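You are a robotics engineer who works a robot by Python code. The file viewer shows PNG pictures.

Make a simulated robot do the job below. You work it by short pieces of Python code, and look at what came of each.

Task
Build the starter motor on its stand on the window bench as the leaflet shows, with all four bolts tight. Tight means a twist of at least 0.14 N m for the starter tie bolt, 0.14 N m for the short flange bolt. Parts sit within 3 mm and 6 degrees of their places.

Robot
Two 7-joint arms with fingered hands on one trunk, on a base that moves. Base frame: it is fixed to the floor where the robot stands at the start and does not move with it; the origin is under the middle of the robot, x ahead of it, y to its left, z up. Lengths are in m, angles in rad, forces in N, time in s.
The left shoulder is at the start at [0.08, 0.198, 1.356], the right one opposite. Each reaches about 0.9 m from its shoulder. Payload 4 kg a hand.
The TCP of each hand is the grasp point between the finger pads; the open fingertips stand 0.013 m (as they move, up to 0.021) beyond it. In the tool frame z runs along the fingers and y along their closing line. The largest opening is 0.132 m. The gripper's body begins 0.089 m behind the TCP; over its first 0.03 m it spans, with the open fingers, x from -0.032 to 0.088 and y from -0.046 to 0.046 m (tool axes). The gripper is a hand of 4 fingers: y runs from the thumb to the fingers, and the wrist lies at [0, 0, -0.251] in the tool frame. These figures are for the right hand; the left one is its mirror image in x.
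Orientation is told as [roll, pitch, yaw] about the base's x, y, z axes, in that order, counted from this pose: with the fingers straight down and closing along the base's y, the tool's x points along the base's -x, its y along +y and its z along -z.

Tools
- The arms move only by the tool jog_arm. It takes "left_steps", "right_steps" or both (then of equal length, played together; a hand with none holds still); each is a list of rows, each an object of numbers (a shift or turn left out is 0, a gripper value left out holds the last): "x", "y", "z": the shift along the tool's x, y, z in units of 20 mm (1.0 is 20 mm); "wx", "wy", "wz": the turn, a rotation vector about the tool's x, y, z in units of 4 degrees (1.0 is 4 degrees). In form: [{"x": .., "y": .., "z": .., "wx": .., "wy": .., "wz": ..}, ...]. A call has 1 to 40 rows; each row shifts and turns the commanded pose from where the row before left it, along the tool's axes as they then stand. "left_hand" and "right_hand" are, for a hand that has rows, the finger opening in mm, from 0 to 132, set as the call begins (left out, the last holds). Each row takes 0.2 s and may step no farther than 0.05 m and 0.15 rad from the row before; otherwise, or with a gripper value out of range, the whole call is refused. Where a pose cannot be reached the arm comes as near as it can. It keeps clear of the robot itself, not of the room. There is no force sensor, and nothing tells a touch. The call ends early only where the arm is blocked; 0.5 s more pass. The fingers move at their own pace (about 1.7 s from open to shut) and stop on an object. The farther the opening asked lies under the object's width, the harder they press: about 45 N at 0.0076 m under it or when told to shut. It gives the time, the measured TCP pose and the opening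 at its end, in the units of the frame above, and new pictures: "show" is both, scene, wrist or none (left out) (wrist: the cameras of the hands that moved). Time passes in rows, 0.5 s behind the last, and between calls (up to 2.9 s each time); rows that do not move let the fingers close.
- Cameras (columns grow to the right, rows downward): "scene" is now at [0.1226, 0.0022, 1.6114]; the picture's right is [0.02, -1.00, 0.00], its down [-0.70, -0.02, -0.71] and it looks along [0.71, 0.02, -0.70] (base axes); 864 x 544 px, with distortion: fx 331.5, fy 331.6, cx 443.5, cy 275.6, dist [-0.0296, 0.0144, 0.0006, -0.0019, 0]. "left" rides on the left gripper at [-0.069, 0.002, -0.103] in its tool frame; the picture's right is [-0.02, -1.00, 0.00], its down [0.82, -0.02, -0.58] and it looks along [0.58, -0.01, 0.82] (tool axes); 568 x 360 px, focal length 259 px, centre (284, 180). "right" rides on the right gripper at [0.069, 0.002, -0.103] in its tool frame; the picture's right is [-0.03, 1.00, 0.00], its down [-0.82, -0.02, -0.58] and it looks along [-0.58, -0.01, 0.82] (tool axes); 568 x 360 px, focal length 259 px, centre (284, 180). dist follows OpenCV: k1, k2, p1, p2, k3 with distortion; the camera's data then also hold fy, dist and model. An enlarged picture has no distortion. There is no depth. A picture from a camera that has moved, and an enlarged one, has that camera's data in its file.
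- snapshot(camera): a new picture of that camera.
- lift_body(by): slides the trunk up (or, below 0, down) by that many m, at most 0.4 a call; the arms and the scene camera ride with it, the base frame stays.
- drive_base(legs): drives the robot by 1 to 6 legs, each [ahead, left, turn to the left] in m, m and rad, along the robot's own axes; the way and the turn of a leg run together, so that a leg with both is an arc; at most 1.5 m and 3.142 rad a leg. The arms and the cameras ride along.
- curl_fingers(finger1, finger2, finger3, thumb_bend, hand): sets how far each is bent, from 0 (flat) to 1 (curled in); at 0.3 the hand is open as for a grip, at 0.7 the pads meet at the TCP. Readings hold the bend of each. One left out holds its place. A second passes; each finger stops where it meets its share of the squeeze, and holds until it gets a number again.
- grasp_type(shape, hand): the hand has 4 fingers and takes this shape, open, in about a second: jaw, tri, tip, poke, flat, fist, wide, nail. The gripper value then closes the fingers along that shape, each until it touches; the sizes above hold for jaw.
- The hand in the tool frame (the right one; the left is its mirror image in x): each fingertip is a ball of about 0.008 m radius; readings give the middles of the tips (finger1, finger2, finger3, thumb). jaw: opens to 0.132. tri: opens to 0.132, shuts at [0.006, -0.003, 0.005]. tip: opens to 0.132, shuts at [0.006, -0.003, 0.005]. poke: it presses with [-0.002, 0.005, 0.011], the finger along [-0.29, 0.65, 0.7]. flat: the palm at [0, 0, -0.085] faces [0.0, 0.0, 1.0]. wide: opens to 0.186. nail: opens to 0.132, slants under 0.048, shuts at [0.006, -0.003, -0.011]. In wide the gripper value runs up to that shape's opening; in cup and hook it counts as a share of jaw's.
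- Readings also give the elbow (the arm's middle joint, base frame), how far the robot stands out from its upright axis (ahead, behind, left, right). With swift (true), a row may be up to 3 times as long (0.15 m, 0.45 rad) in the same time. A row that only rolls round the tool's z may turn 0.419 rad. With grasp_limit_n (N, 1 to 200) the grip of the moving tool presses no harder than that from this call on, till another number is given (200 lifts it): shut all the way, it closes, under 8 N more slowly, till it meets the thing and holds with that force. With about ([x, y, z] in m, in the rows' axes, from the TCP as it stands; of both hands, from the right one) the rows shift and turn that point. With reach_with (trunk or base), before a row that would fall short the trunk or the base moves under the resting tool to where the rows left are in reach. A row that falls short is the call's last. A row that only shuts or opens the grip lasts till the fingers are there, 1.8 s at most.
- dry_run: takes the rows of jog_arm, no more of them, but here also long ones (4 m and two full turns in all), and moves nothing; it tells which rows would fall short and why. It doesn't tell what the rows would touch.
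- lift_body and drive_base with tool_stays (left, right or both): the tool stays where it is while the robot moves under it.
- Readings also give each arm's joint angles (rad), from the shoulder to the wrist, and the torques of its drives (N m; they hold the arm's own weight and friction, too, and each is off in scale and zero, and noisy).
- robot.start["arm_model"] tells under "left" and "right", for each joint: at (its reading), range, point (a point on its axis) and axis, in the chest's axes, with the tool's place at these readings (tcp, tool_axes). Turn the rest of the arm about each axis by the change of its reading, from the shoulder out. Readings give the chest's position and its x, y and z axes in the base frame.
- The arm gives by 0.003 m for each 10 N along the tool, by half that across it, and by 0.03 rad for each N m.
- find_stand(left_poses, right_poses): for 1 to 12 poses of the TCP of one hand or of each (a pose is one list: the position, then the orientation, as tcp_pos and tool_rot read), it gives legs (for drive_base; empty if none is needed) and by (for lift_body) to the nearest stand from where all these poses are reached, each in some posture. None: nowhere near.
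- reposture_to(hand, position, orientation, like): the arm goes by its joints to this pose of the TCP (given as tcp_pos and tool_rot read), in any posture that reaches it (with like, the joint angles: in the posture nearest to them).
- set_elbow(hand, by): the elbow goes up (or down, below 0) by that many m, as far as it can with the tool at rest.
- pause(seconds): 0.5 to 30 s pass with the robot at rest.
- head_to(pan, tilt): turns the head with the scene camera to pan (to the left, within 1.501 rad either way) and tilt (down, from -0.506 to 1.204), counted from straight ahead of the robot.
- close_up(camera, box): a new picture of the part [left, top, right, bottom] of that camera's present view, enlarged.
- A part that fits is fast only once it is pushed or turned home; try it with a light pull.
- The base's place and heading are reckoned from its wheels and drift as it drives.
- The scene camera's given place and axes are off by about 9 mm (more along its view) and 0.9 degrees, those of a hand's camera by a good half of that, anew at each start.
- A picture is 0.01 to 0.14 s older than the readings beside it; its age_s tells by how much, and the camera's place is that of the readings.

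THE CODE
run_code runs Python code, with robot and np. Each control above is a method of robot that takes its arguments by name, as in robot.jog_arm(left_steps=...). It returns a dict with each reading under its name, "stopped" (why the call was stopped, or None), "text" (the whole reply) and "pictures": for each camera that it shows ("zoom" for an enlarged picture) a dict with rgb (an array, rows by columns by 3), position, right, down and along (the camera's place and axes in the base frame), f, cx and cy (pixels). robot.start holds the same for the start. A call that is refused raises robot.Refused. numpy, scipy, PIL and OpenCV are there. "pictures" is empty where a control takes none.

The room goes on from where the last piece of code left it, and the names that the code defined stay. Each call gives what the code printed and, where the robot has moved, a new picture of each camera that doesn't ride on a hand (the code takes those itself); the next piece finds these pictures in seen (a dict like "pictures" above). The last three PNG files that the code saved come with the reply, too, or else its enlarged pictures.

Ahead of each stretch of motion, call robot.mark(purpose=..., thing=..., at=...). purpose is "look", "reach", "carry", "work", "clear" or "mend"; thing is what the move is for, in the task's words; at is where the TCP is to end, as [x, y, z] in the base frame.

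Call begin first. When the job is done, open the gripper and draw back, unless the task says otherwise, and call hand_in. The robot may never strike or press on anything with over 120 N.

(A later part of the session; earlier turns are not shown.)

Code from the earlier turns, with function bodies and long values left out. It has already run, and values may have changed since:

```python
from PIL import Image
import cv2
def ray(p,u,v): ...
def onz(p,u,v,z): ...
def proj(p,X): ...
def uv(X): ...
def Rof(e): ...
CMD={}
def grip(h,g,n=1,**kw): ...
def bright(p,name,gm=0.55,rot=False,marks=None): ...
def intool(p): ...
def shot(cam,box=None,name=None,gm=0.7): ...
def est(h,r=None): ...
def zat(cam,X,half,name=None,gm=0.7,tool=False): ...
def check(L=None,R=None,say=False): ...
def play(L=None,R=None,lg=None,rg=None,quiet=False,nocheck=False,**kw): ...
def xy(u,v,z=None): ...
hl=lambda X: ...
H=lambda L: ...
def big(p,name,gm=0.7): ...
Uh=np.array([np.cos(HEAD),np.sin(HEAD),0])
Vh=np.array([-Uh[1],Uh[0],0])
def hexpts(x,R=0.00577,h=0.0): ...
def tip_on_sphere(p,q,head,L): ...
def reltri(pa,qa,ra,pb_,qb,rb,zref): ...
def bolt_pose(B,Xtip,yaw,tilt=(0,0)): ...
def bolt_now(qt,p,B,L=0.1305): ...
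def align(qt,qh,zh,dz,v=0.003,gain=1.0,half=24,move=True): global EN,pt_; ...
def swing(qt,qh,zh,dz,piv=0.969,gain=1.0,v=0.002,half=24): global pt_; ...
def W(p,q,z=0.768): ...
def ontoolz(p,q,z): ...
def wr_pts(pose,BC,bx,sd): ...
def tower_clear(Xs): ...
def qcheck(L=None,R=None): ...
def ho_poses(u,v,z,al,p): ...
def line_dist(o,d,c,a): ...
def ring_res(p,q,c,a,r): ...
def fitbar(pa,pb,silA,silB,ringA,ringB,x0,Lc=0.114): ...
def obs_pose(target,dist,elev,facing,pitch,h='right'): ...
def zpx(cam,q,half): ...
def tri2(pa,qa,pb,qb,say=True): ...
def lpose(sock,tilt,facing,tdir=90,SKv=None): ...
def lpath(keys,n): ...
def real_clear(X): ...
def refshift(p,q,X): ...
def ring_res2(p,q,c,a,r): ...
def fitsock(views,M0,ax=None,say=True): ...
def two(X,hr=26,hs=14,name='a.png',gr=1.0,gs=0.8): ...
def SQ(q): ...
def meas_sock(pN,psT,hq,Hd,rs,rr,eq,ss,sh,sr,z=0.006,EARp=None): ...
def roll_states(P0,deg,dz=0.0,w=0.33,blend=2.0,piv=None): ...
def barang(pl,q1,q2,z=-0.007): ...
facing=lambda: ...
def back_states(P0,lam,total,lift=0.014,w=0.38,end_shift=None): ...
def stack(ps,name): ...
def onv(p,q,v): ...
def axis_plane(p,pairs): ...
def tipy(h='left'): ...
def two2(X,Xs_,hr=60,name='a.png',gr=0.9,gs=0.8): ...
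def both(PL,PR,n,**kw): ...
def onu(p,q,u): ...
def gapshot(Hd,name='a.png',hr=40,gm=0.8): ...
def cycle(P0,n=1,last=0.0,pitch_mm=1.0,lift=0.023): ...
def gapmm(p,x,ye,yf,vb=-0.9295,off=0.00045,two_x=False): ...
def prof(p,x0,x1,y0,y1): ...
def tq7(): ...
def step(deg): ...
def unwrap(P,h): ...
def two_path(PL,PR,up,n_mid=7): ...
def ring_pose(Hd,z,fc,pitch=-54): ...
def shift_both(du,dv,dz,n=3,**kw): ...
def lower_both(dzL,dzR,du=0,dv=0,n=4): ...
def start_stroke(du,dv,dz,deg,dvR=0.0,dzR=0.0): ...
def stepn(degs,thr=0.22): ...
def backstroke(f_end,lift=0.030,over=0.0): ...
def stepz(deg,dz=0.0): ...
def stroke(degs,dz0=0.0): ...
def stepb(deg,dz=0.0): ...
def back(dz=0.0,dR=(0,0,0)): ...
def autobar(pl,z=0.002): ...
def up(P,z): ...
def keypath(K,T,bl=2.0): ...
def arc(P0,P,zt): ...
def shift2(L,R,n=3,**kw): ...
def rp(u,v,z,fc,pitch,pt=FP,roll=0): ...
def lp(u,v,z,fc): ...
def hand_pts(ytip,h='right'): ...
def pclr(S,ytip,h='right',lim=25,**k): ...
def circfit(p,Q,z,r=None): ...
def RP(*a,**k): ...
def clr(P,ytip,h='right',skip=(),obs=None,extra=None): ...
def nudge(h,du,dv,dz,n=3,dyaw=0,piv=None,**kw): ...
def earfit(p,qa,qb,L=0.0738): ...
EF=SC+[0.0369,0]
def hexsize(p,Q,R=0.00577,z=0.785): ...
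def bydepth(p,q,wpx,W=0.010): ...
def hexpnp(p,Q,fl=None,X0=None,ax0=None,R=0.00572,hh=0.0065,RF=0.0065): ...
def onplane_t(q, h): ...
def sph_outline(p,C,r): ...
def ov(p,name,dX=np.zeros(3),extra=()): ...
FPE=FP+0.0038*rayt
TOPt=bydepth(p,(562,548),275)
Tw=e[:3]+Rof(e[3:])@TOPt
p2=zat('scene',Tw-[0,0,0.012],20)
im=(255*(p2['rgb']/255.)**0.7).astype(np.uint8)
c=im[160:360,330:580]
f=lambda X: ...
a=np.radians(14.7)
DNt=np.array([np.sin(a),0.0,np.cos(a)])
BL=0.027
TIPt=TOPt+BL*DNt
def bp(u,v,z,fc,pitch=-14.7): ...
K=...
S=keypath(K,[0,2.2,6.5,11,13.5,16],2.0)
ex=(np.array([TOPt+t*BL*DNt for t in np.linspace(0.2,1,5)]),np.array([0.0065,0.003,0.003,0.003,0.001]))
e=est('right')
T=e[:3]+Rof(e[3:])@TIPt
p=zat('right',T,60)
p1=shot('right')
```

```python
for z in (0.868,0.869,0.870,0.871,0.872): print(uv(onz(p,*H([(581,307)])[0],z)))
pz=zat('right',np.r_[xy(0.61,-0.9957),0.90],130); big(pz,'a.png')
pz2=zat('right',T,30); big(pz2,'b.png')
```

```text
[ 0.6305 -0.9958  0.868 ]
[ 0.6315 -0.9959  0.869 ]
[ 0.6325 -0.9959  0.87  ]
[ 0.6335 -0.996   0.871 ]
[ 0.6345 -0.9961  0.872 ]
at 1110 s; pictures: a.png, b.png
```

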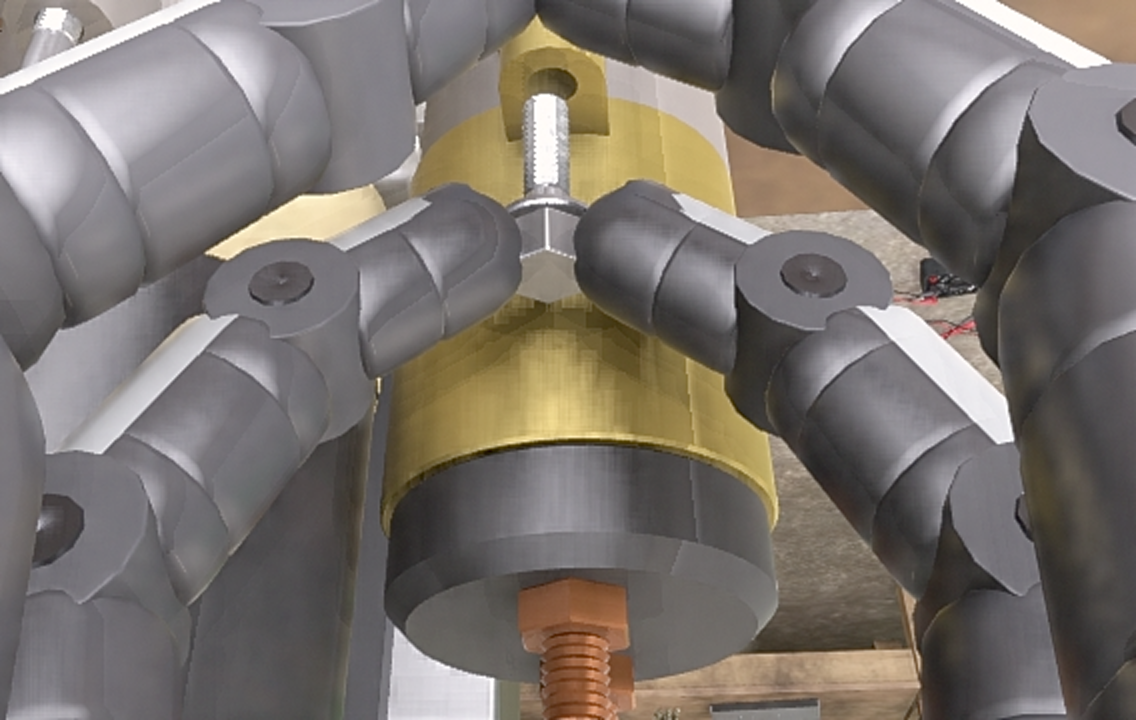

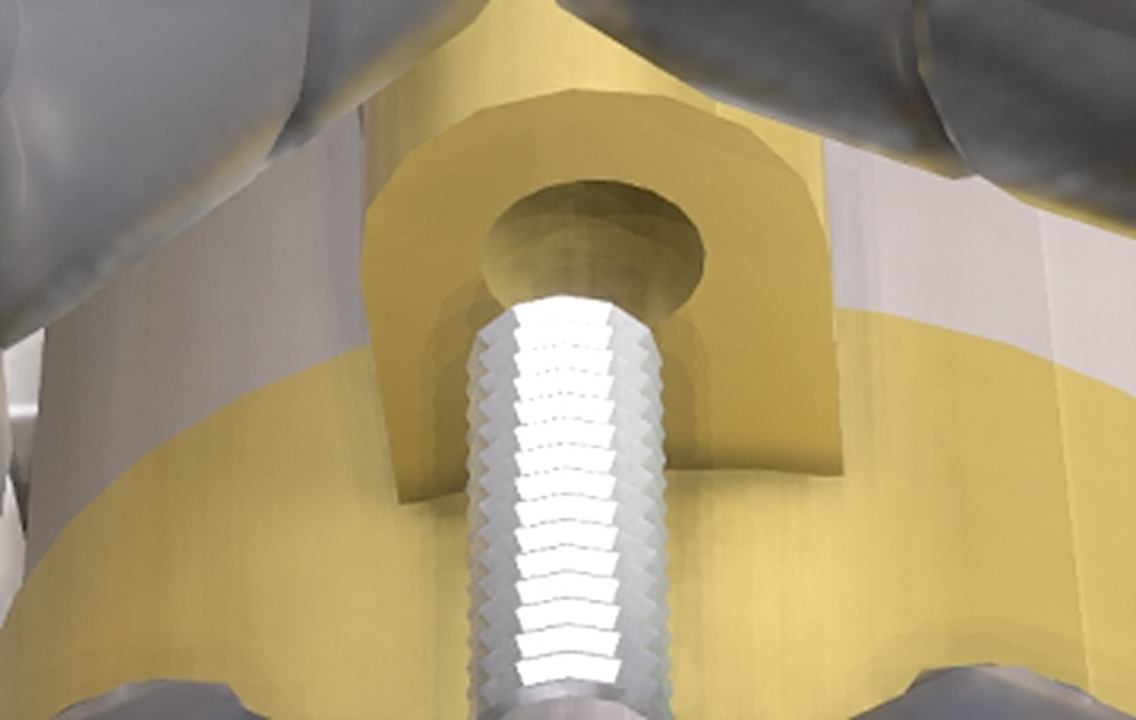

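```python
def tipw():
    e=est('right'); return e[:3]+Rof(e[3:])@TIPt
robot.mark(purpose='carry',thing='short flange bolt',at=[float(x) for x in CMD['right'][:3]-[0,0,0.011]])
nudge('right',-0.8,-0.7,-4.0,n=3)
T=tipw(); print(uv(T))
p=zat('right',T,30); big(p,'a.png')
print(2*np.array(proj(p,T)),2*np.array(proj(p,np.r_[xy(0.6325,-0.9959),0.870])),2*np.array(proj(p,np.r_[T[:2],0.870])))
```

```text
moved [-0.  -1.4 -3.5] off [-2.  -0.3 -1.8  3.8  3.8  2.1] [7.2, 10.2, -11.5, -6.9]
[ 0.6332 -0.9966  0.8721]
[570.3349 365.6924] [548.7285 336.1327] [569.5547 317.608 ]
at 1111 s; pictures: scene, a.png
```

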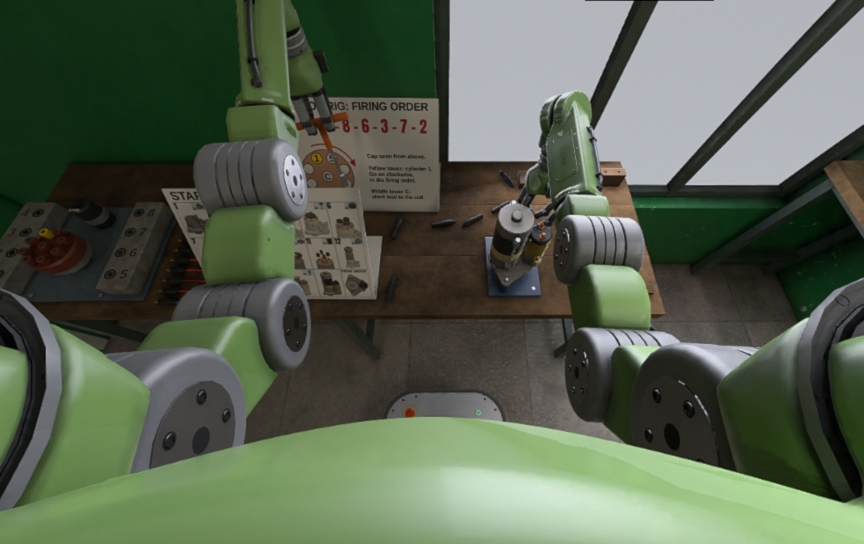

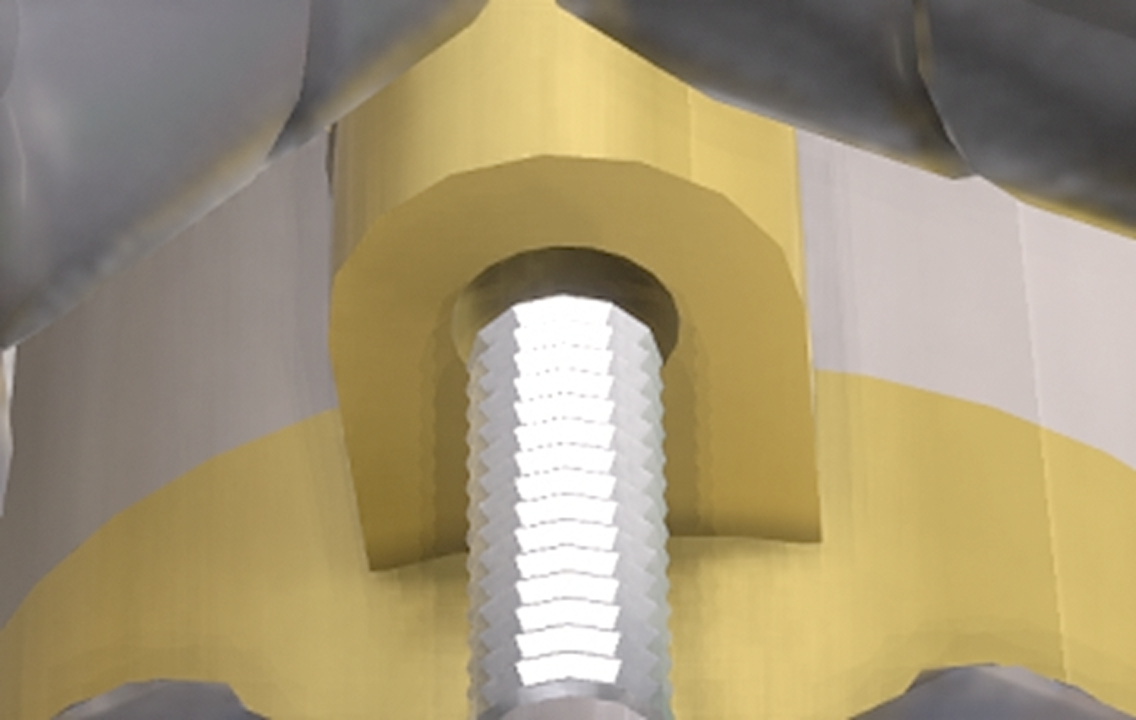

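```python
nudge('right',-0.3,0.1,-3.5,n=3)
T=tipw(); print(uv(T))
p=zat('right',T,30); big(p,'a.png')
```

```text
moved [-0.8  0.2 -3. ] off [-2.5 -0.3 -1.4  2.8  2.8  1.8] [7.2, 10.2, -11.5, -6.9]
[ 0.6325 -0.9964  0.8691]
at 1112 s; pictures: scene, a.png
```

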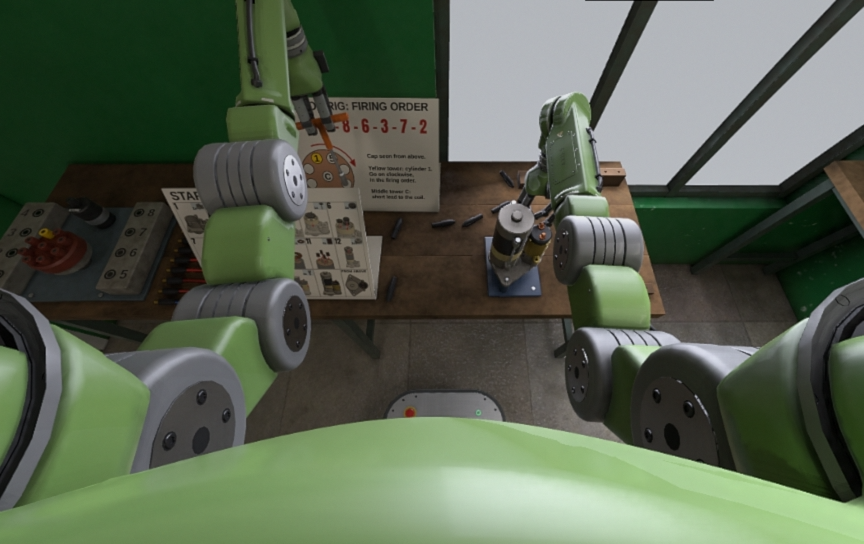

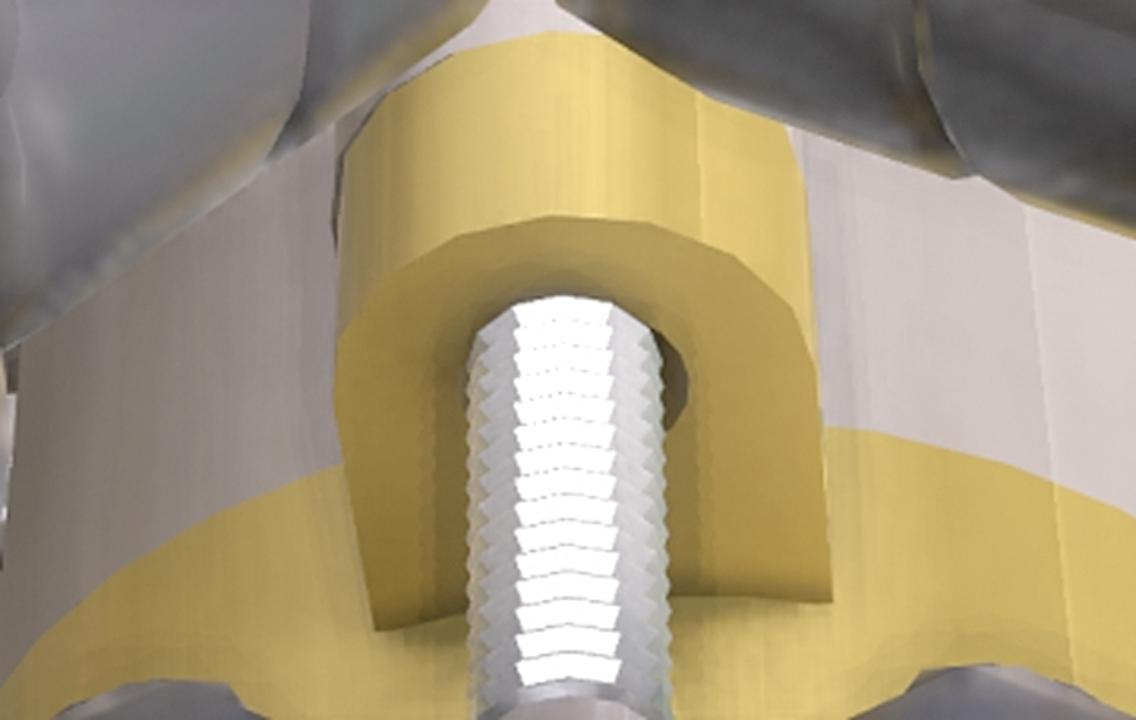

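```python
pt=intool(p); print(pt['f'],pt['position'],pt['along'],(TOPt-pt['position'])@pt['along'],(TIPt-pt['position'])@pt['along'])
pz=zat('right',np.r_[xy(0.61,-0.9957),0.885],70); big(pz,'a.png')
pz3=zat('right',np.r_[xy(0.60,-0.9957),0.922],80); big(pz3,'b.png')
```

```text
2451.5 [ 0.0646  0.0008 -0.0981] [-0.5779 -0.0175  0.8159] 0.13371636363636363 0.15106502588754417
at 1112 s; pictures: a.png, b.png
```

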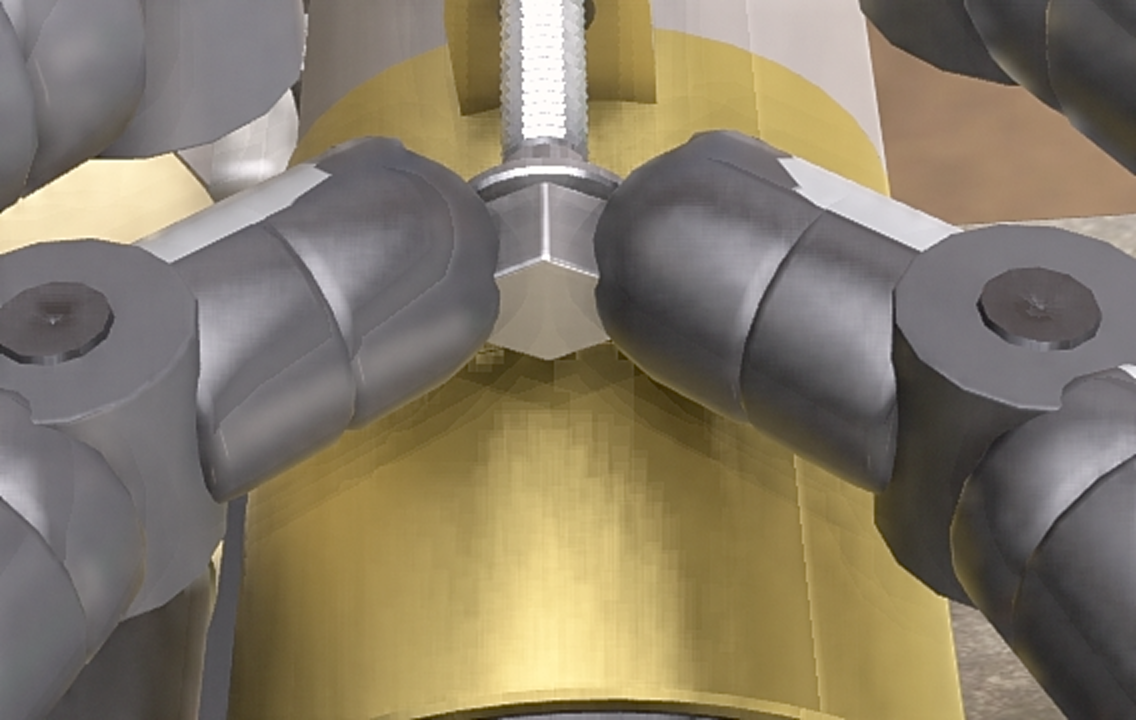

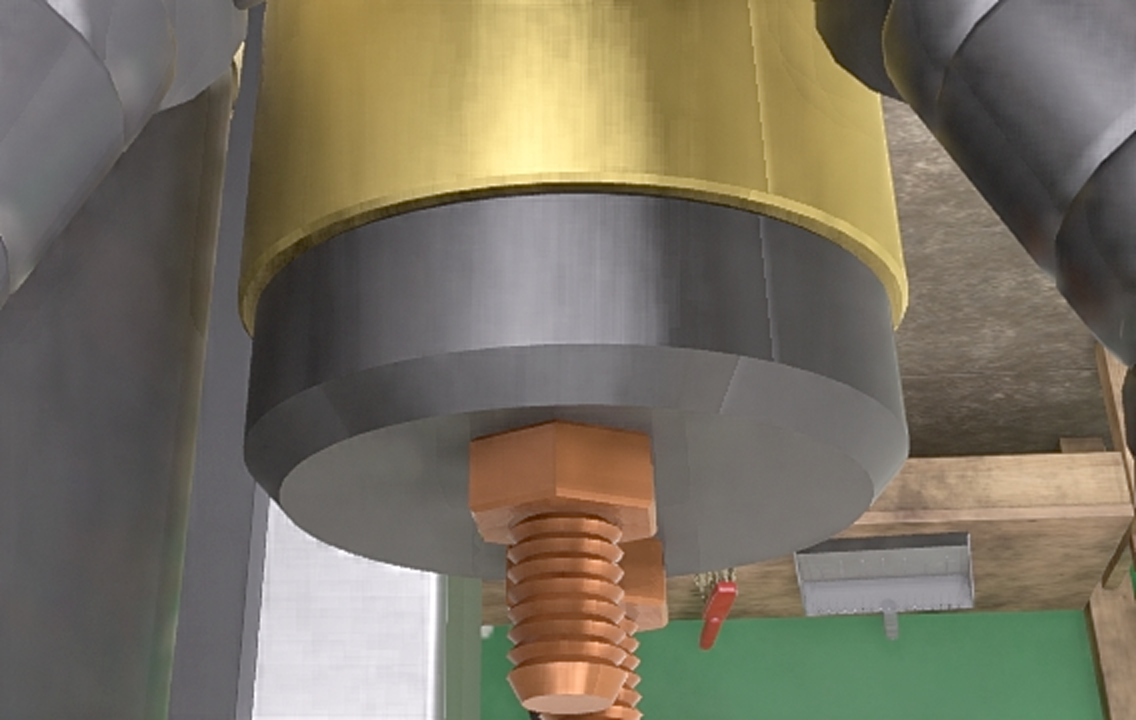

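```python
def solaxis(p,QL,QR,r=0.0272):
    az=[]
    for Q in (QL,QR):
        a=[]
        for q in H(Q):
            o,d=ray(p,*q); a.append(np.arctan2(d[1],d[0])%(2*np.pi))
        az.append(np.mean(a)); print(np.round(np.degrees(a),2))
    half=abs(az[0]-az[1])/2; m=(az[0]+az[1])/2; D=r/np.sin(half)
    return uv(np.r_[o[:2]+D*np.array([np.cos(m),np.sin(m)]),0])[:2],D
print(solaxis(pz,[(245,540),(230,700),(298,130)],[(951,610),(961,700),(884,150)]))
print(solaxis(pz3,[(263,20),(240,285)],[(884,110),(905,280)]))
print(uv(tipw()))
```

```text
[180.72 180.71 181.26]
[201.86 201.77 201.92]
(array([ 0.592 , -0.9958]), np.float64(0.14956432182758786))
[180.64 180.69]
[201.87 201.74]
(array([ 0.5933, -0.9955]), np.float64(0.14827206687329558))
[ 0.6325 -0.9964  0.8691]
at 1112 s; pictures: none, as the robot has not moved
```

```python
nudge('right',-1.6,-0.1,0.0,n=2)
T=tipw(); print(uv(T))
p=zat('right',T,30); big(p,'a.png')
```

```text
moved [-1.2 -0.5  0.3] off [-2.  -0.6 -1.1  4.1  4.8  1.8] [7.2, 10.2, -11.5, -6.9]
[ 0.6314 -0.9969  0.8693]
at 1113 s; pictures: scene, a.png
```

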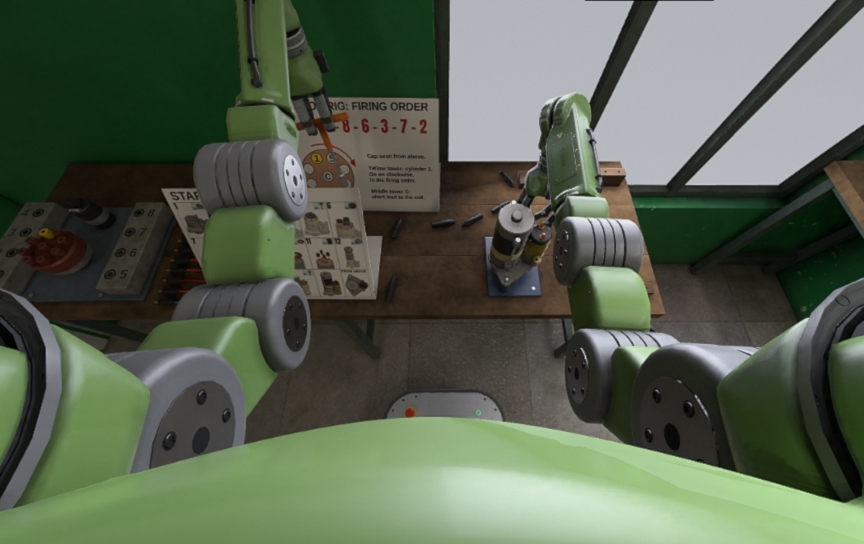

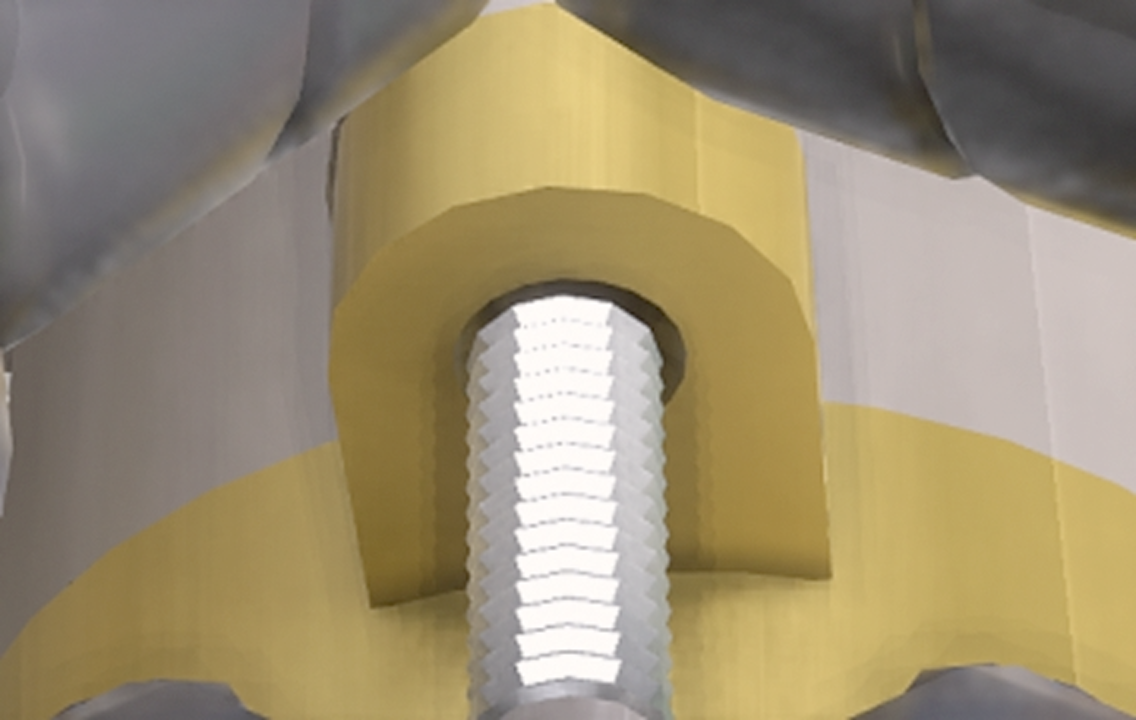

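```python
nudge('right',-0.6,0.0,-2.2,n=3)
T=tipw(); print(uv(T))
p=zat('right',T,30); big(p,'a.png')
```

```text
moved [ 0.4  0.1 -1.8] off [-1.1 -0.3 -0.7  3.2  3.8  2.8] [7.2, 10.2, -11.5, -6.9]
[ 0.6317 -0.9968  0.8675]
at 1115 s; pictures: scene, a.png
```

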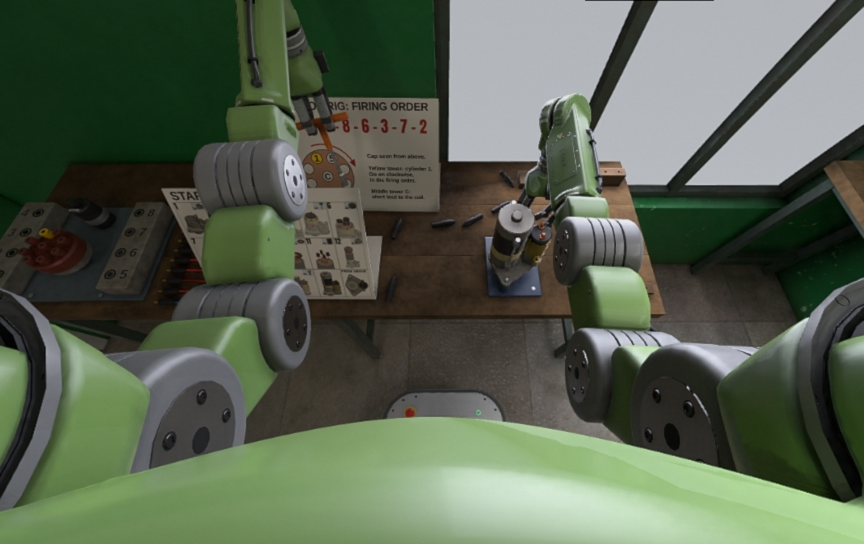

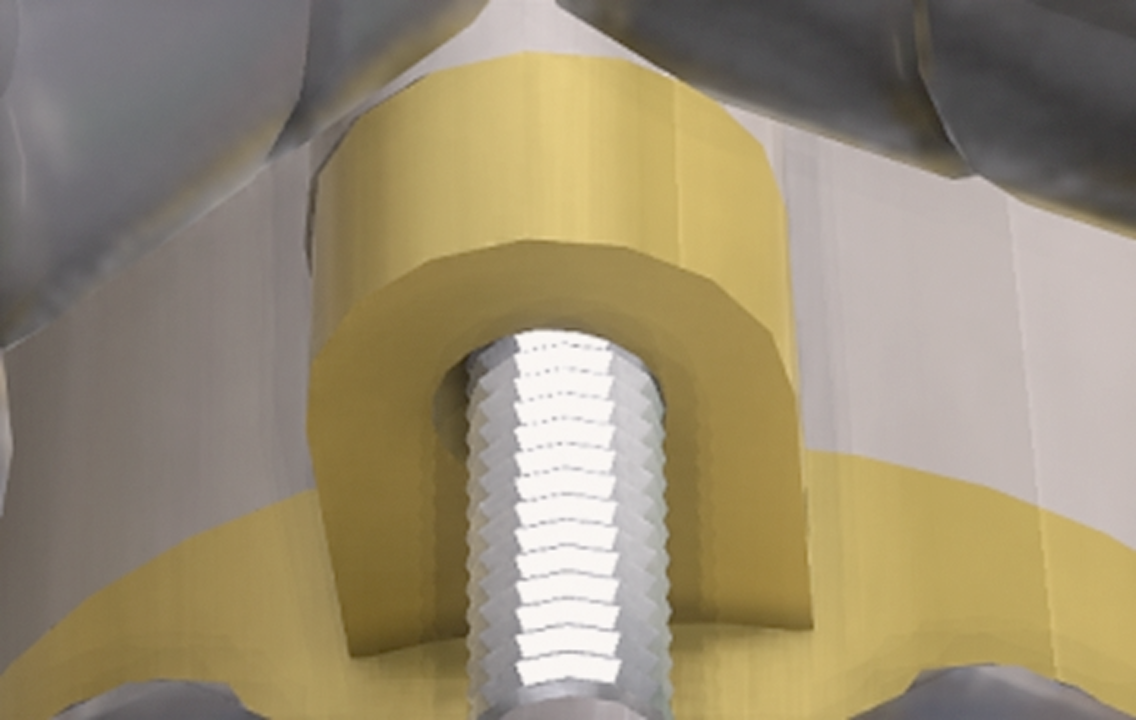

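```python
nudge('right',0.0,0.4,-4.0,n=3)
T=tipw(); print(uv(T))
p=zat('right',T+[0,0,0.01],45); big(p,'a.png')
```

```text
moved [-1.2  0.6 -4. ] off [-2.3 -0.4 -0.7  2.8  3.8  2.4] [7.2, 10.2, -11.5, -6.9]
[ 0.6305 -0.9962  0.8635]
at 1116 s; pictures: scene, a.png
```

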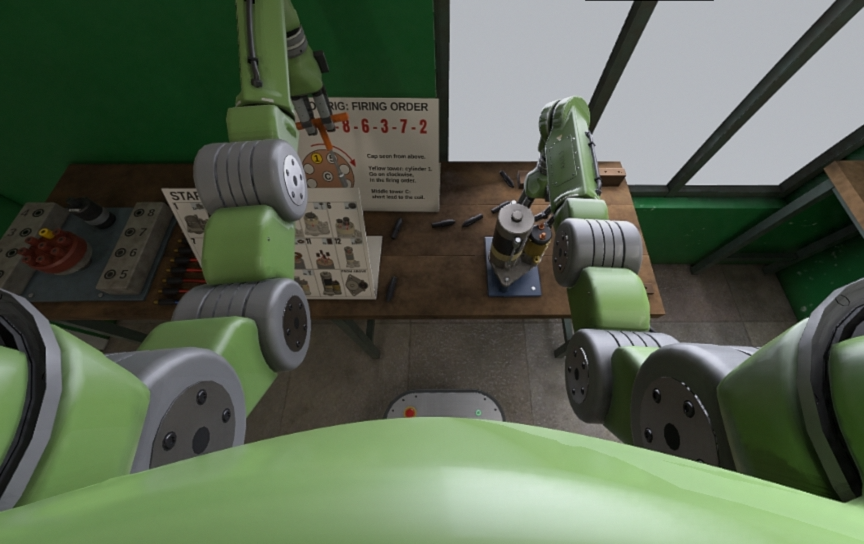

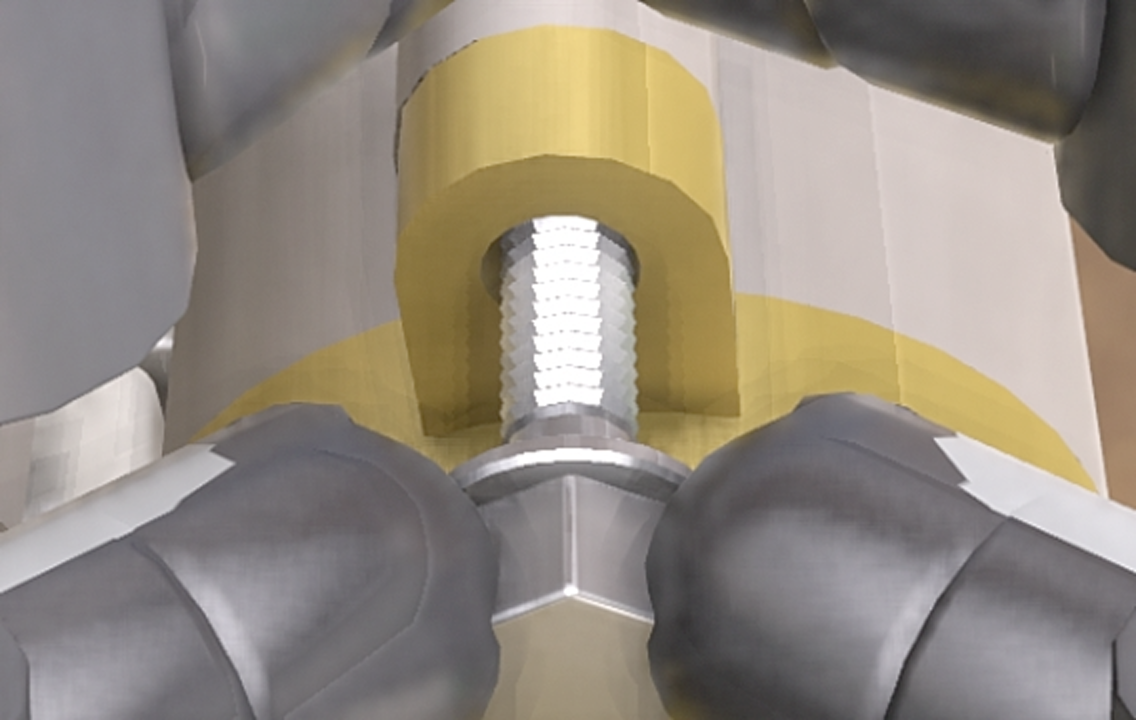

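```python
robot.mark(purpose='clear',thing='short flange bolt',at=[float(x) for x in CMD['right'][:3]])
grip('right',19,n=3)
print(tipy('right'))
p=zat('right',T+[0,0,0.01],45); big(p,'a.png')
```

```text
right t 1117.1 pos [ 0.8956 -0.7881  0.8896] rot [ 0.0038 -0.2527 -2.9562] err mm [-2.2 -0.8 -0.7] mrad [4. 4. 2.] grip 0.0186
   q [0.07, 0.365, 0.826, 0.379, 2.304, 2.295, -2.395] tq [-0.61, 14.68, 12.48, 5.02, 0.05, 0.2, 0.05] elbow [0.6552, -0.8363, 1.1689] chest z 1.3565
[17.0, 16.7, -17.5, -17.3]
at 1117 s; pictures: scene, a.png
```

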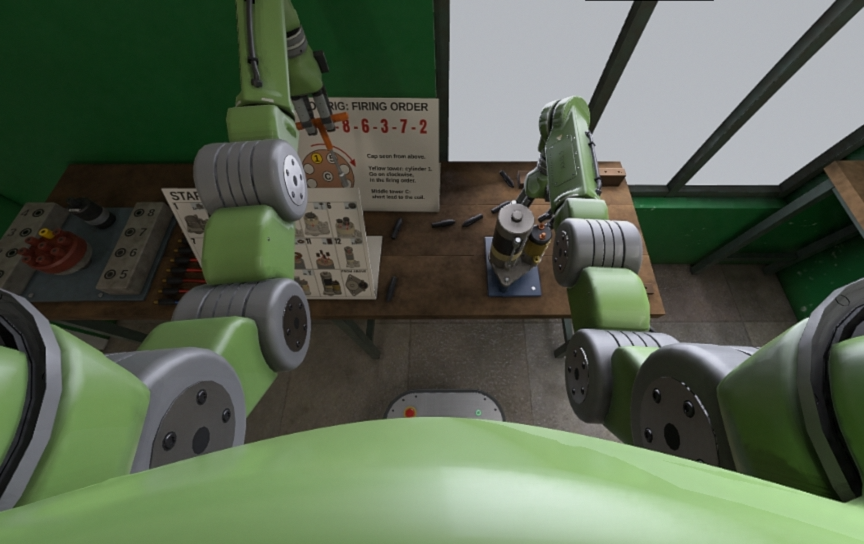

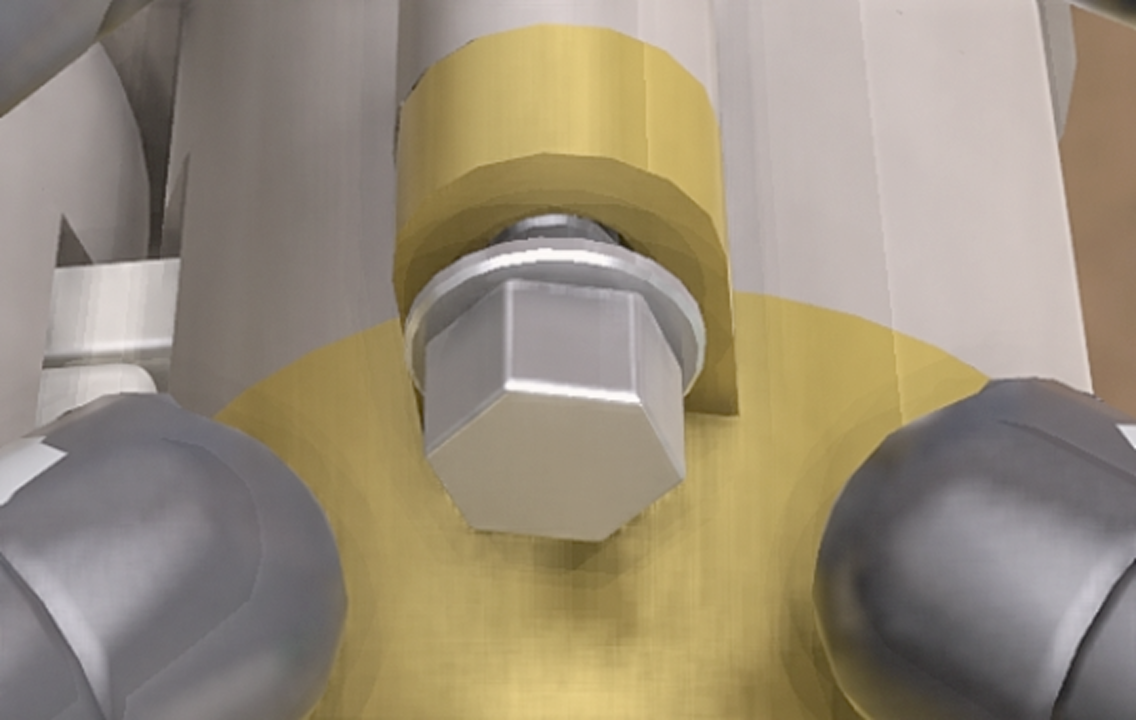

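```python
HF,aF=hexsize(p,[(506,390),(641,401),(684,478),(606,542),(472,530),(426,456)],z=0.88); print(uv(HF),aF)
print(uv(onz(p,*H([(555,466)])[0],0.880)))
# path to bolt 1
B1=np.r_[xy(0.5246,-1.266),0.7847]
def fp(u,v,z,fc,pitch=-13): return rp(u,v,z,fc,pitch,pt=FPE)
e=est('right'); print(uv(e[:3]+Rof(e[3:])@FPE))
for fc in (30,90):
    P=fp(0.5246,-1.266,0.7825,fc); print(fc,P,[np.round(uv(P[:3]+Rof(P[3:])@np.array([x,y,0.008])),4) for x in (0.016,) for y in (-0.02,-0.007,0.007,0.02)])
```

```text
[ 0.6279 -0.9956  0.8777] 15.3
[ 0.6309 -0.9958  0.88  ]
[ 0.6308 -0.9969  0.887 ]
30 [ 0.8287 -1.0952  0.7857  0.     -0.2269  0.7941] [array([ 0.5039, -1.301 ,  0.7743]), array([ 0.4974, -1.2898,  0.7743]), array([ 0.4904, -1.2776,  0.7743]), array([ 0.4839, -1.2664,  0.7743])]
90 [ 0.8496 -1.1006  0.7857  0.     -0.2269  1.8413] [array([ 0.5446, -1.3014,  0.7743]), array([ 0.5316, -1.3014,  0.7743]), array([ 0.5176, -1.3014,  0.7743]), array([ 0.5046, -1.3014,  0.7743])]
at 1117 s; pictures: none, as the robot has not moved
```

```python
HF=np.r_[xy(0.6309,-0.9958),0.880]
K=[CMD['right'],fp(0.652,-1.000,0.897,175,-14.7),fp(0.655,-1.07,0.905,158,-14),fp(0.59,-1.19,0.875,90),fp(0.527,-1.262,0.825,36),fp(0.5246,-1.265,0.798,30)]
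S=keypath(K,[0,2.5,5.5,14.2,21.2,24],2.0)
print(len(S),np.round(np.linalg.norm(np.diff(np.vstack([CMD['right'],S])[:,:3],axis=0),axis=1)*1000),np.round(np.diff(S[:,5]),3))
print(pclr(S,0.020)); ok=check(L=np.array([CMD['left']]*len(S)),R=S,say=True)
if ok and np.abs(np.diff(S[:,5])).max()<0.147:
    robot.mark(purpose='reach',thing='short flange bolt',at=[float(x) for x in fp(0.5246,-1.265,0.7825,30)[:3]])
    play(L=np.array([CMD['left']]),R=S,rg=24)
    e=est('right'); B=e[:3]+Rof(e[3:])@FPE; print(uv(B))
    p=zat('right',B1+[0,0,0.004],40); p2=zat('scene',B1,20)
    big(p,'a.png'); bright(p2,'b.png',0.7)
```

```text
26 [ 2.  6.  9. 14. 24. 25. 21. 19. 19. 19. 19. 19. 19. 19. 18. 17. 16. 16. 16. 16. 16. 14. 11. 10.  7.  3.] [ 0.    -0.007 -0.049 -0.092 -0.102 -0.118 -0.134 -0.136 -0.136 -0.136 -0.136 -0.136 -0.136 -0.136 -0.135 -0.135 -0.135 -0.135 -0.135 -0.135 -0.118 -0.072
 -0.039 -0.028 -0.01 ]
{'tower': (10.4, 0), 'tieF': (12.0, 0), 'earF': (13.8, 0), 'sol': (10.0, 0), 'solcap': (12.2, 0), 't2': (23.8, 0), 'n2': (21.0, 0), 'eF': (16.2, 0), 'bench': (22.0, 25)}
every row is in reach
left fingertips at the last pose, as now bent (base frame): [[0.854, -0.297, 1.095], [0.871, -0.328, 1.095], [0.887, -0.319, 1.095], [0.869, -0.288, 1.095]]
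right fingertips at the last pose, as now bent (base frame): [[0.805, -1.094, 0.791], [0.83, -1.069, 0.798], [0.854, -1.093, 0.799], [0.829, -1.118, 0.791]]
left t 1123.3 pos [ 0.8706 -0.3058  1.1009] rot [0.0014 0.0012 2.0965] err mm [ 1.6 -1.1  0.2] mrad [-1. -2. -0.] grip 0.0032
   q [0.079, 0.731, 0.826, 0.421, 1.07, -2.604, -1.894] tq [0.29, 18.95, 14.35, 6.34, 0.02, -0.01, 0.07] elbow [0.5869, -0.4063, 1.2644] chest z 1.3572
right t 1123.3 pos [ 0.8294 -1.093   0.8006] rot [ 0.0009 -0.2293  0.7929] err mm [ 1.   1.2 -0.6] mrad [ 1. -2. -1.] grip 0.024
   q [0.885, 0.054, 0.51, 1.059, 2.745, 1.93, -0.457] tq [-1.22, 10.62, 11.09, 5.22, 0.25, 0.08, 0.05] elbow [0.539, -0.9555, 1.0673] chest z 1.3572
[ 0.5259 -1.2641  0.7975]
at 1123 s; pictures: scene, a.png, b.png
```

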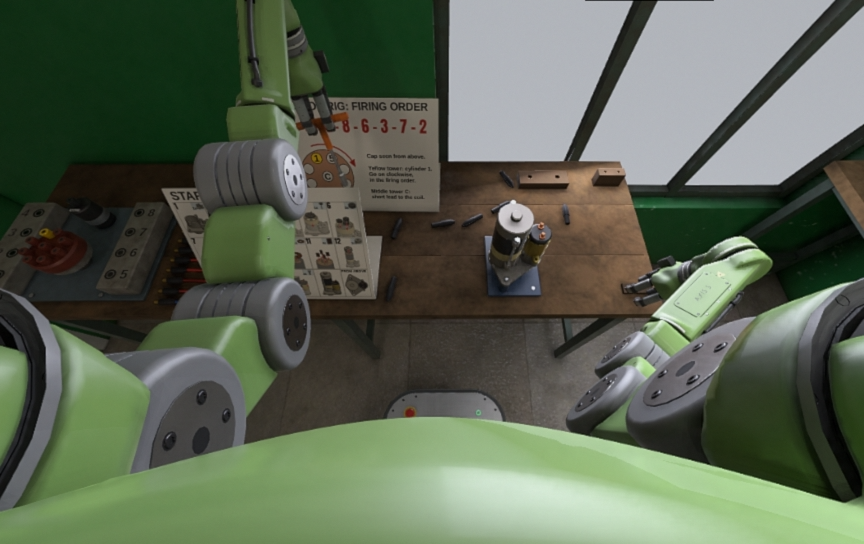

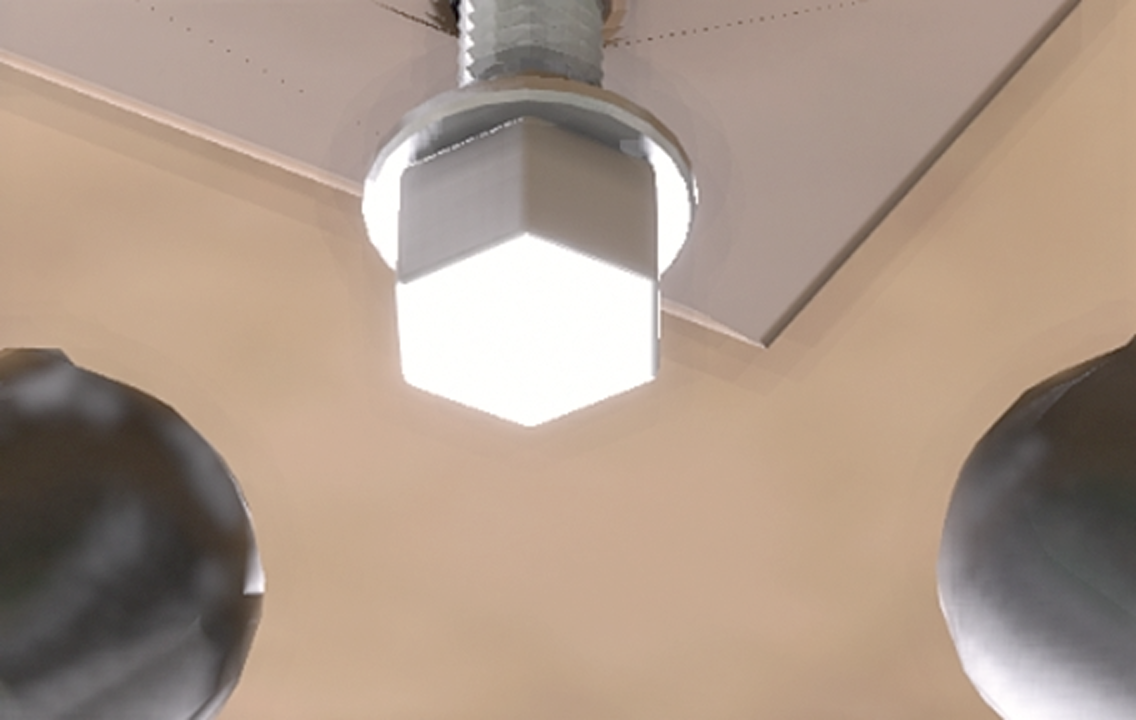

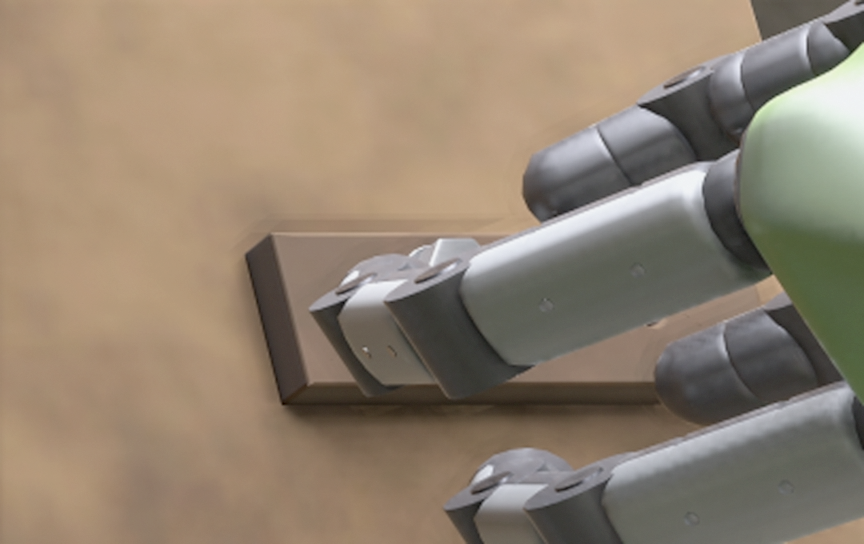

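```python
TOP0=TOPt.copy()
Xt=bydepth(p,(529,329),262); e=est('right'); Xw=e[:3]+Rof(e[3:])@Xt; print(Xt,uv(Xw), uv(onz(p,*H([(529,329)])[0],0.7858)))
Xw=0.5*(Xw+onz(p,*H([(529,329)])[0],0.7858))
d=Xw-(e[:3]+Rof(e[3:])@(TOP0+[0,0,0.0003])); d=uv(d)*1000; print(d)
P0=CMD['right'].copy(); f=np.array([0.12,0.35,0.6,0.82,0.95,1.0]); g=np.array([0.35,0.8,1,1,1,1])
S=np.array([P0+np.r_[(b*(d[0]*Uh+d[1]*Vh)+[0,0,a*d[2]])*1e-3,0,0,0] for a,b in zip(f,g)])
play(R=S)
e=est('right'); B=e[:3]+Rof(e[3:])@FPE; print(uv(B),Rof(e[3:]).T@(Xw-e[:3]))
p=zat('right',FPE,40,tool=True); p2=zat('scene',B1,20)
big(p,'a.png'); bright(p2,'b.png',0.7)
```

```text
[-0.0155 -0.0026  0.0171] [ 0.5249 -1.2676  0.7875] [ 0.5265 -1.2668  0.7858]
[ -0.8935  -3.0402 -14.0437]
right t 1125.0 pos [ 0.8289 -1.0972  0.7859] rot [ 0.0014 -0.2304  0.7929] err mm [ 0.5  0.2 -1.2] mrad [ 1. -4. -1.] grip 0.024
   q [0.894, 0.082, 0.469, 1.026, 2.775, 1.871, -0.447] tq [-1.18, 10.14, 11.04, 5.58, 0.15, 0.17, 0.07] elbow [0.5382, -0.9601, 1.0639] chest z 1.3572
[ 0.5243 -1.268   0.7828] [-0.0228 -0.0001  0.0046]
at 1125 s; pictures: scene, a.png, b.png
```

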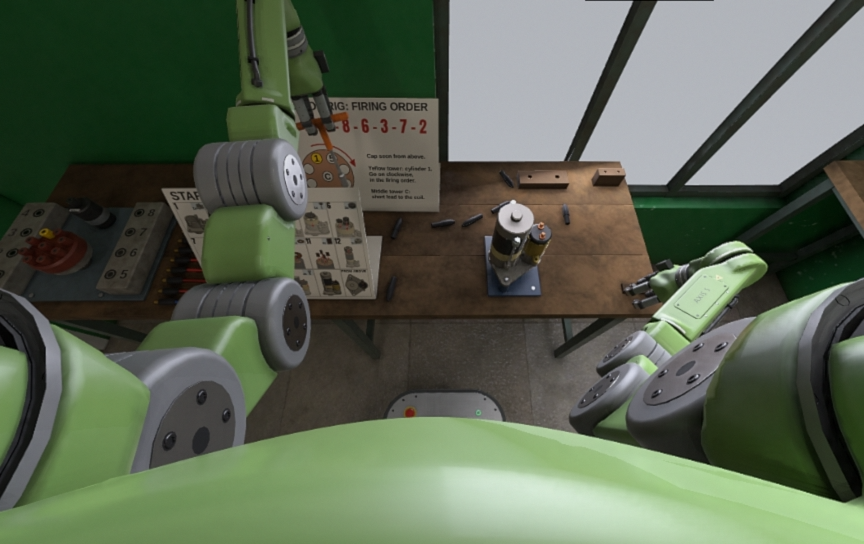

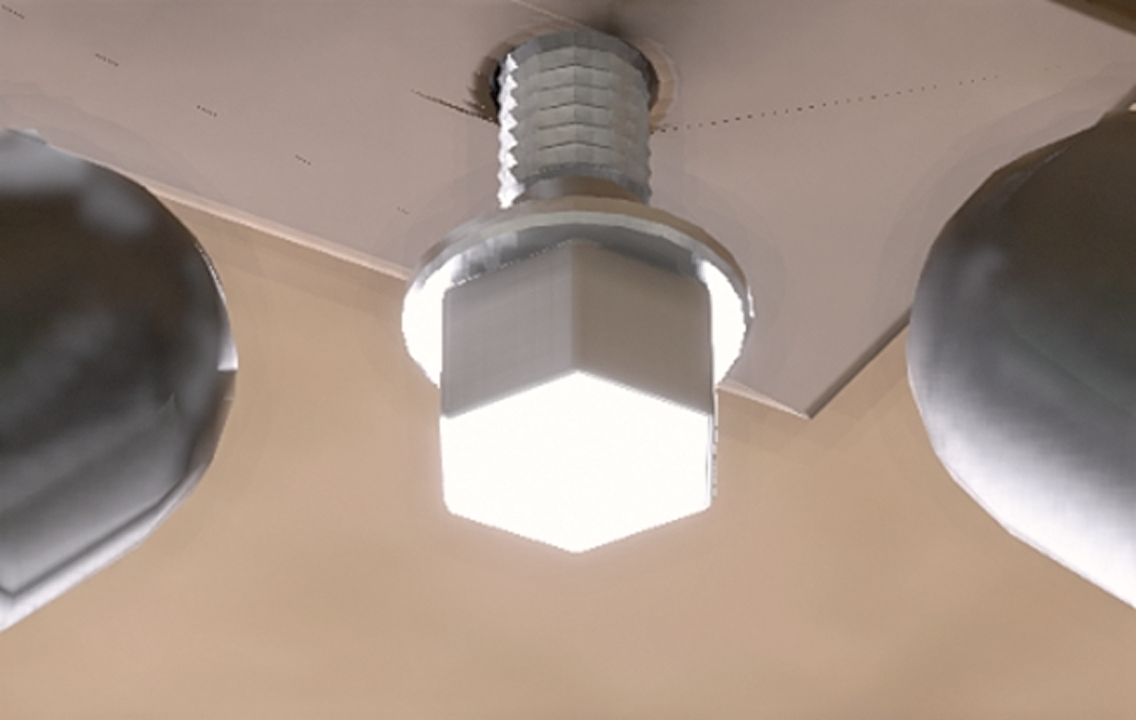

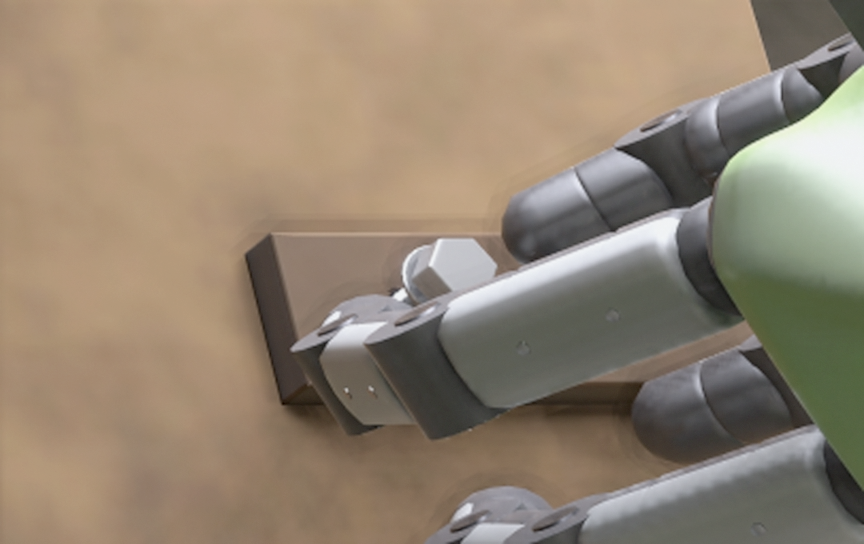

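```python
P1=CMD['right']+np.r_[(0.95*Uh+0.55*Vh+[0,0,0.4])*1e-3,0,0,0]; e0=est('right')
play(R=np.array([P1]*6),rg=3,grasp_limit_n=6)
print(np.round(uv((est('right')-e0)[:3])*1000,1),tipy('right'))
p=zat('right',FPE,40,tool=True); p2=zat('scene',B1,20)
big(p,'a.png'); bright(p2,'b.png',0.7)
```

```text
right t 1126.4 pos [ 0.8303 -1.0961  0.7864] rot [ 0.0013 -0.2295  0.793 ] err mm [ 1.2  0.5 -1.1] mrad [ 1. -3. -1.] grip 0.0085
   q [0.89, 0.084, 0.469, 1.025, 2.775, 1.871, -0.443] tq [-0.79, 10.31, 11.3, 5.32, 0.18, 0.12, -0.01] elbow [0.5384, -0.9613, 1.0658] chest z 1.3572
[1.7 0.6 0.5] [3.9, 11.0, -10.5, -8.6]
at 1127 s; pictures: scene, a.png, b.png
```

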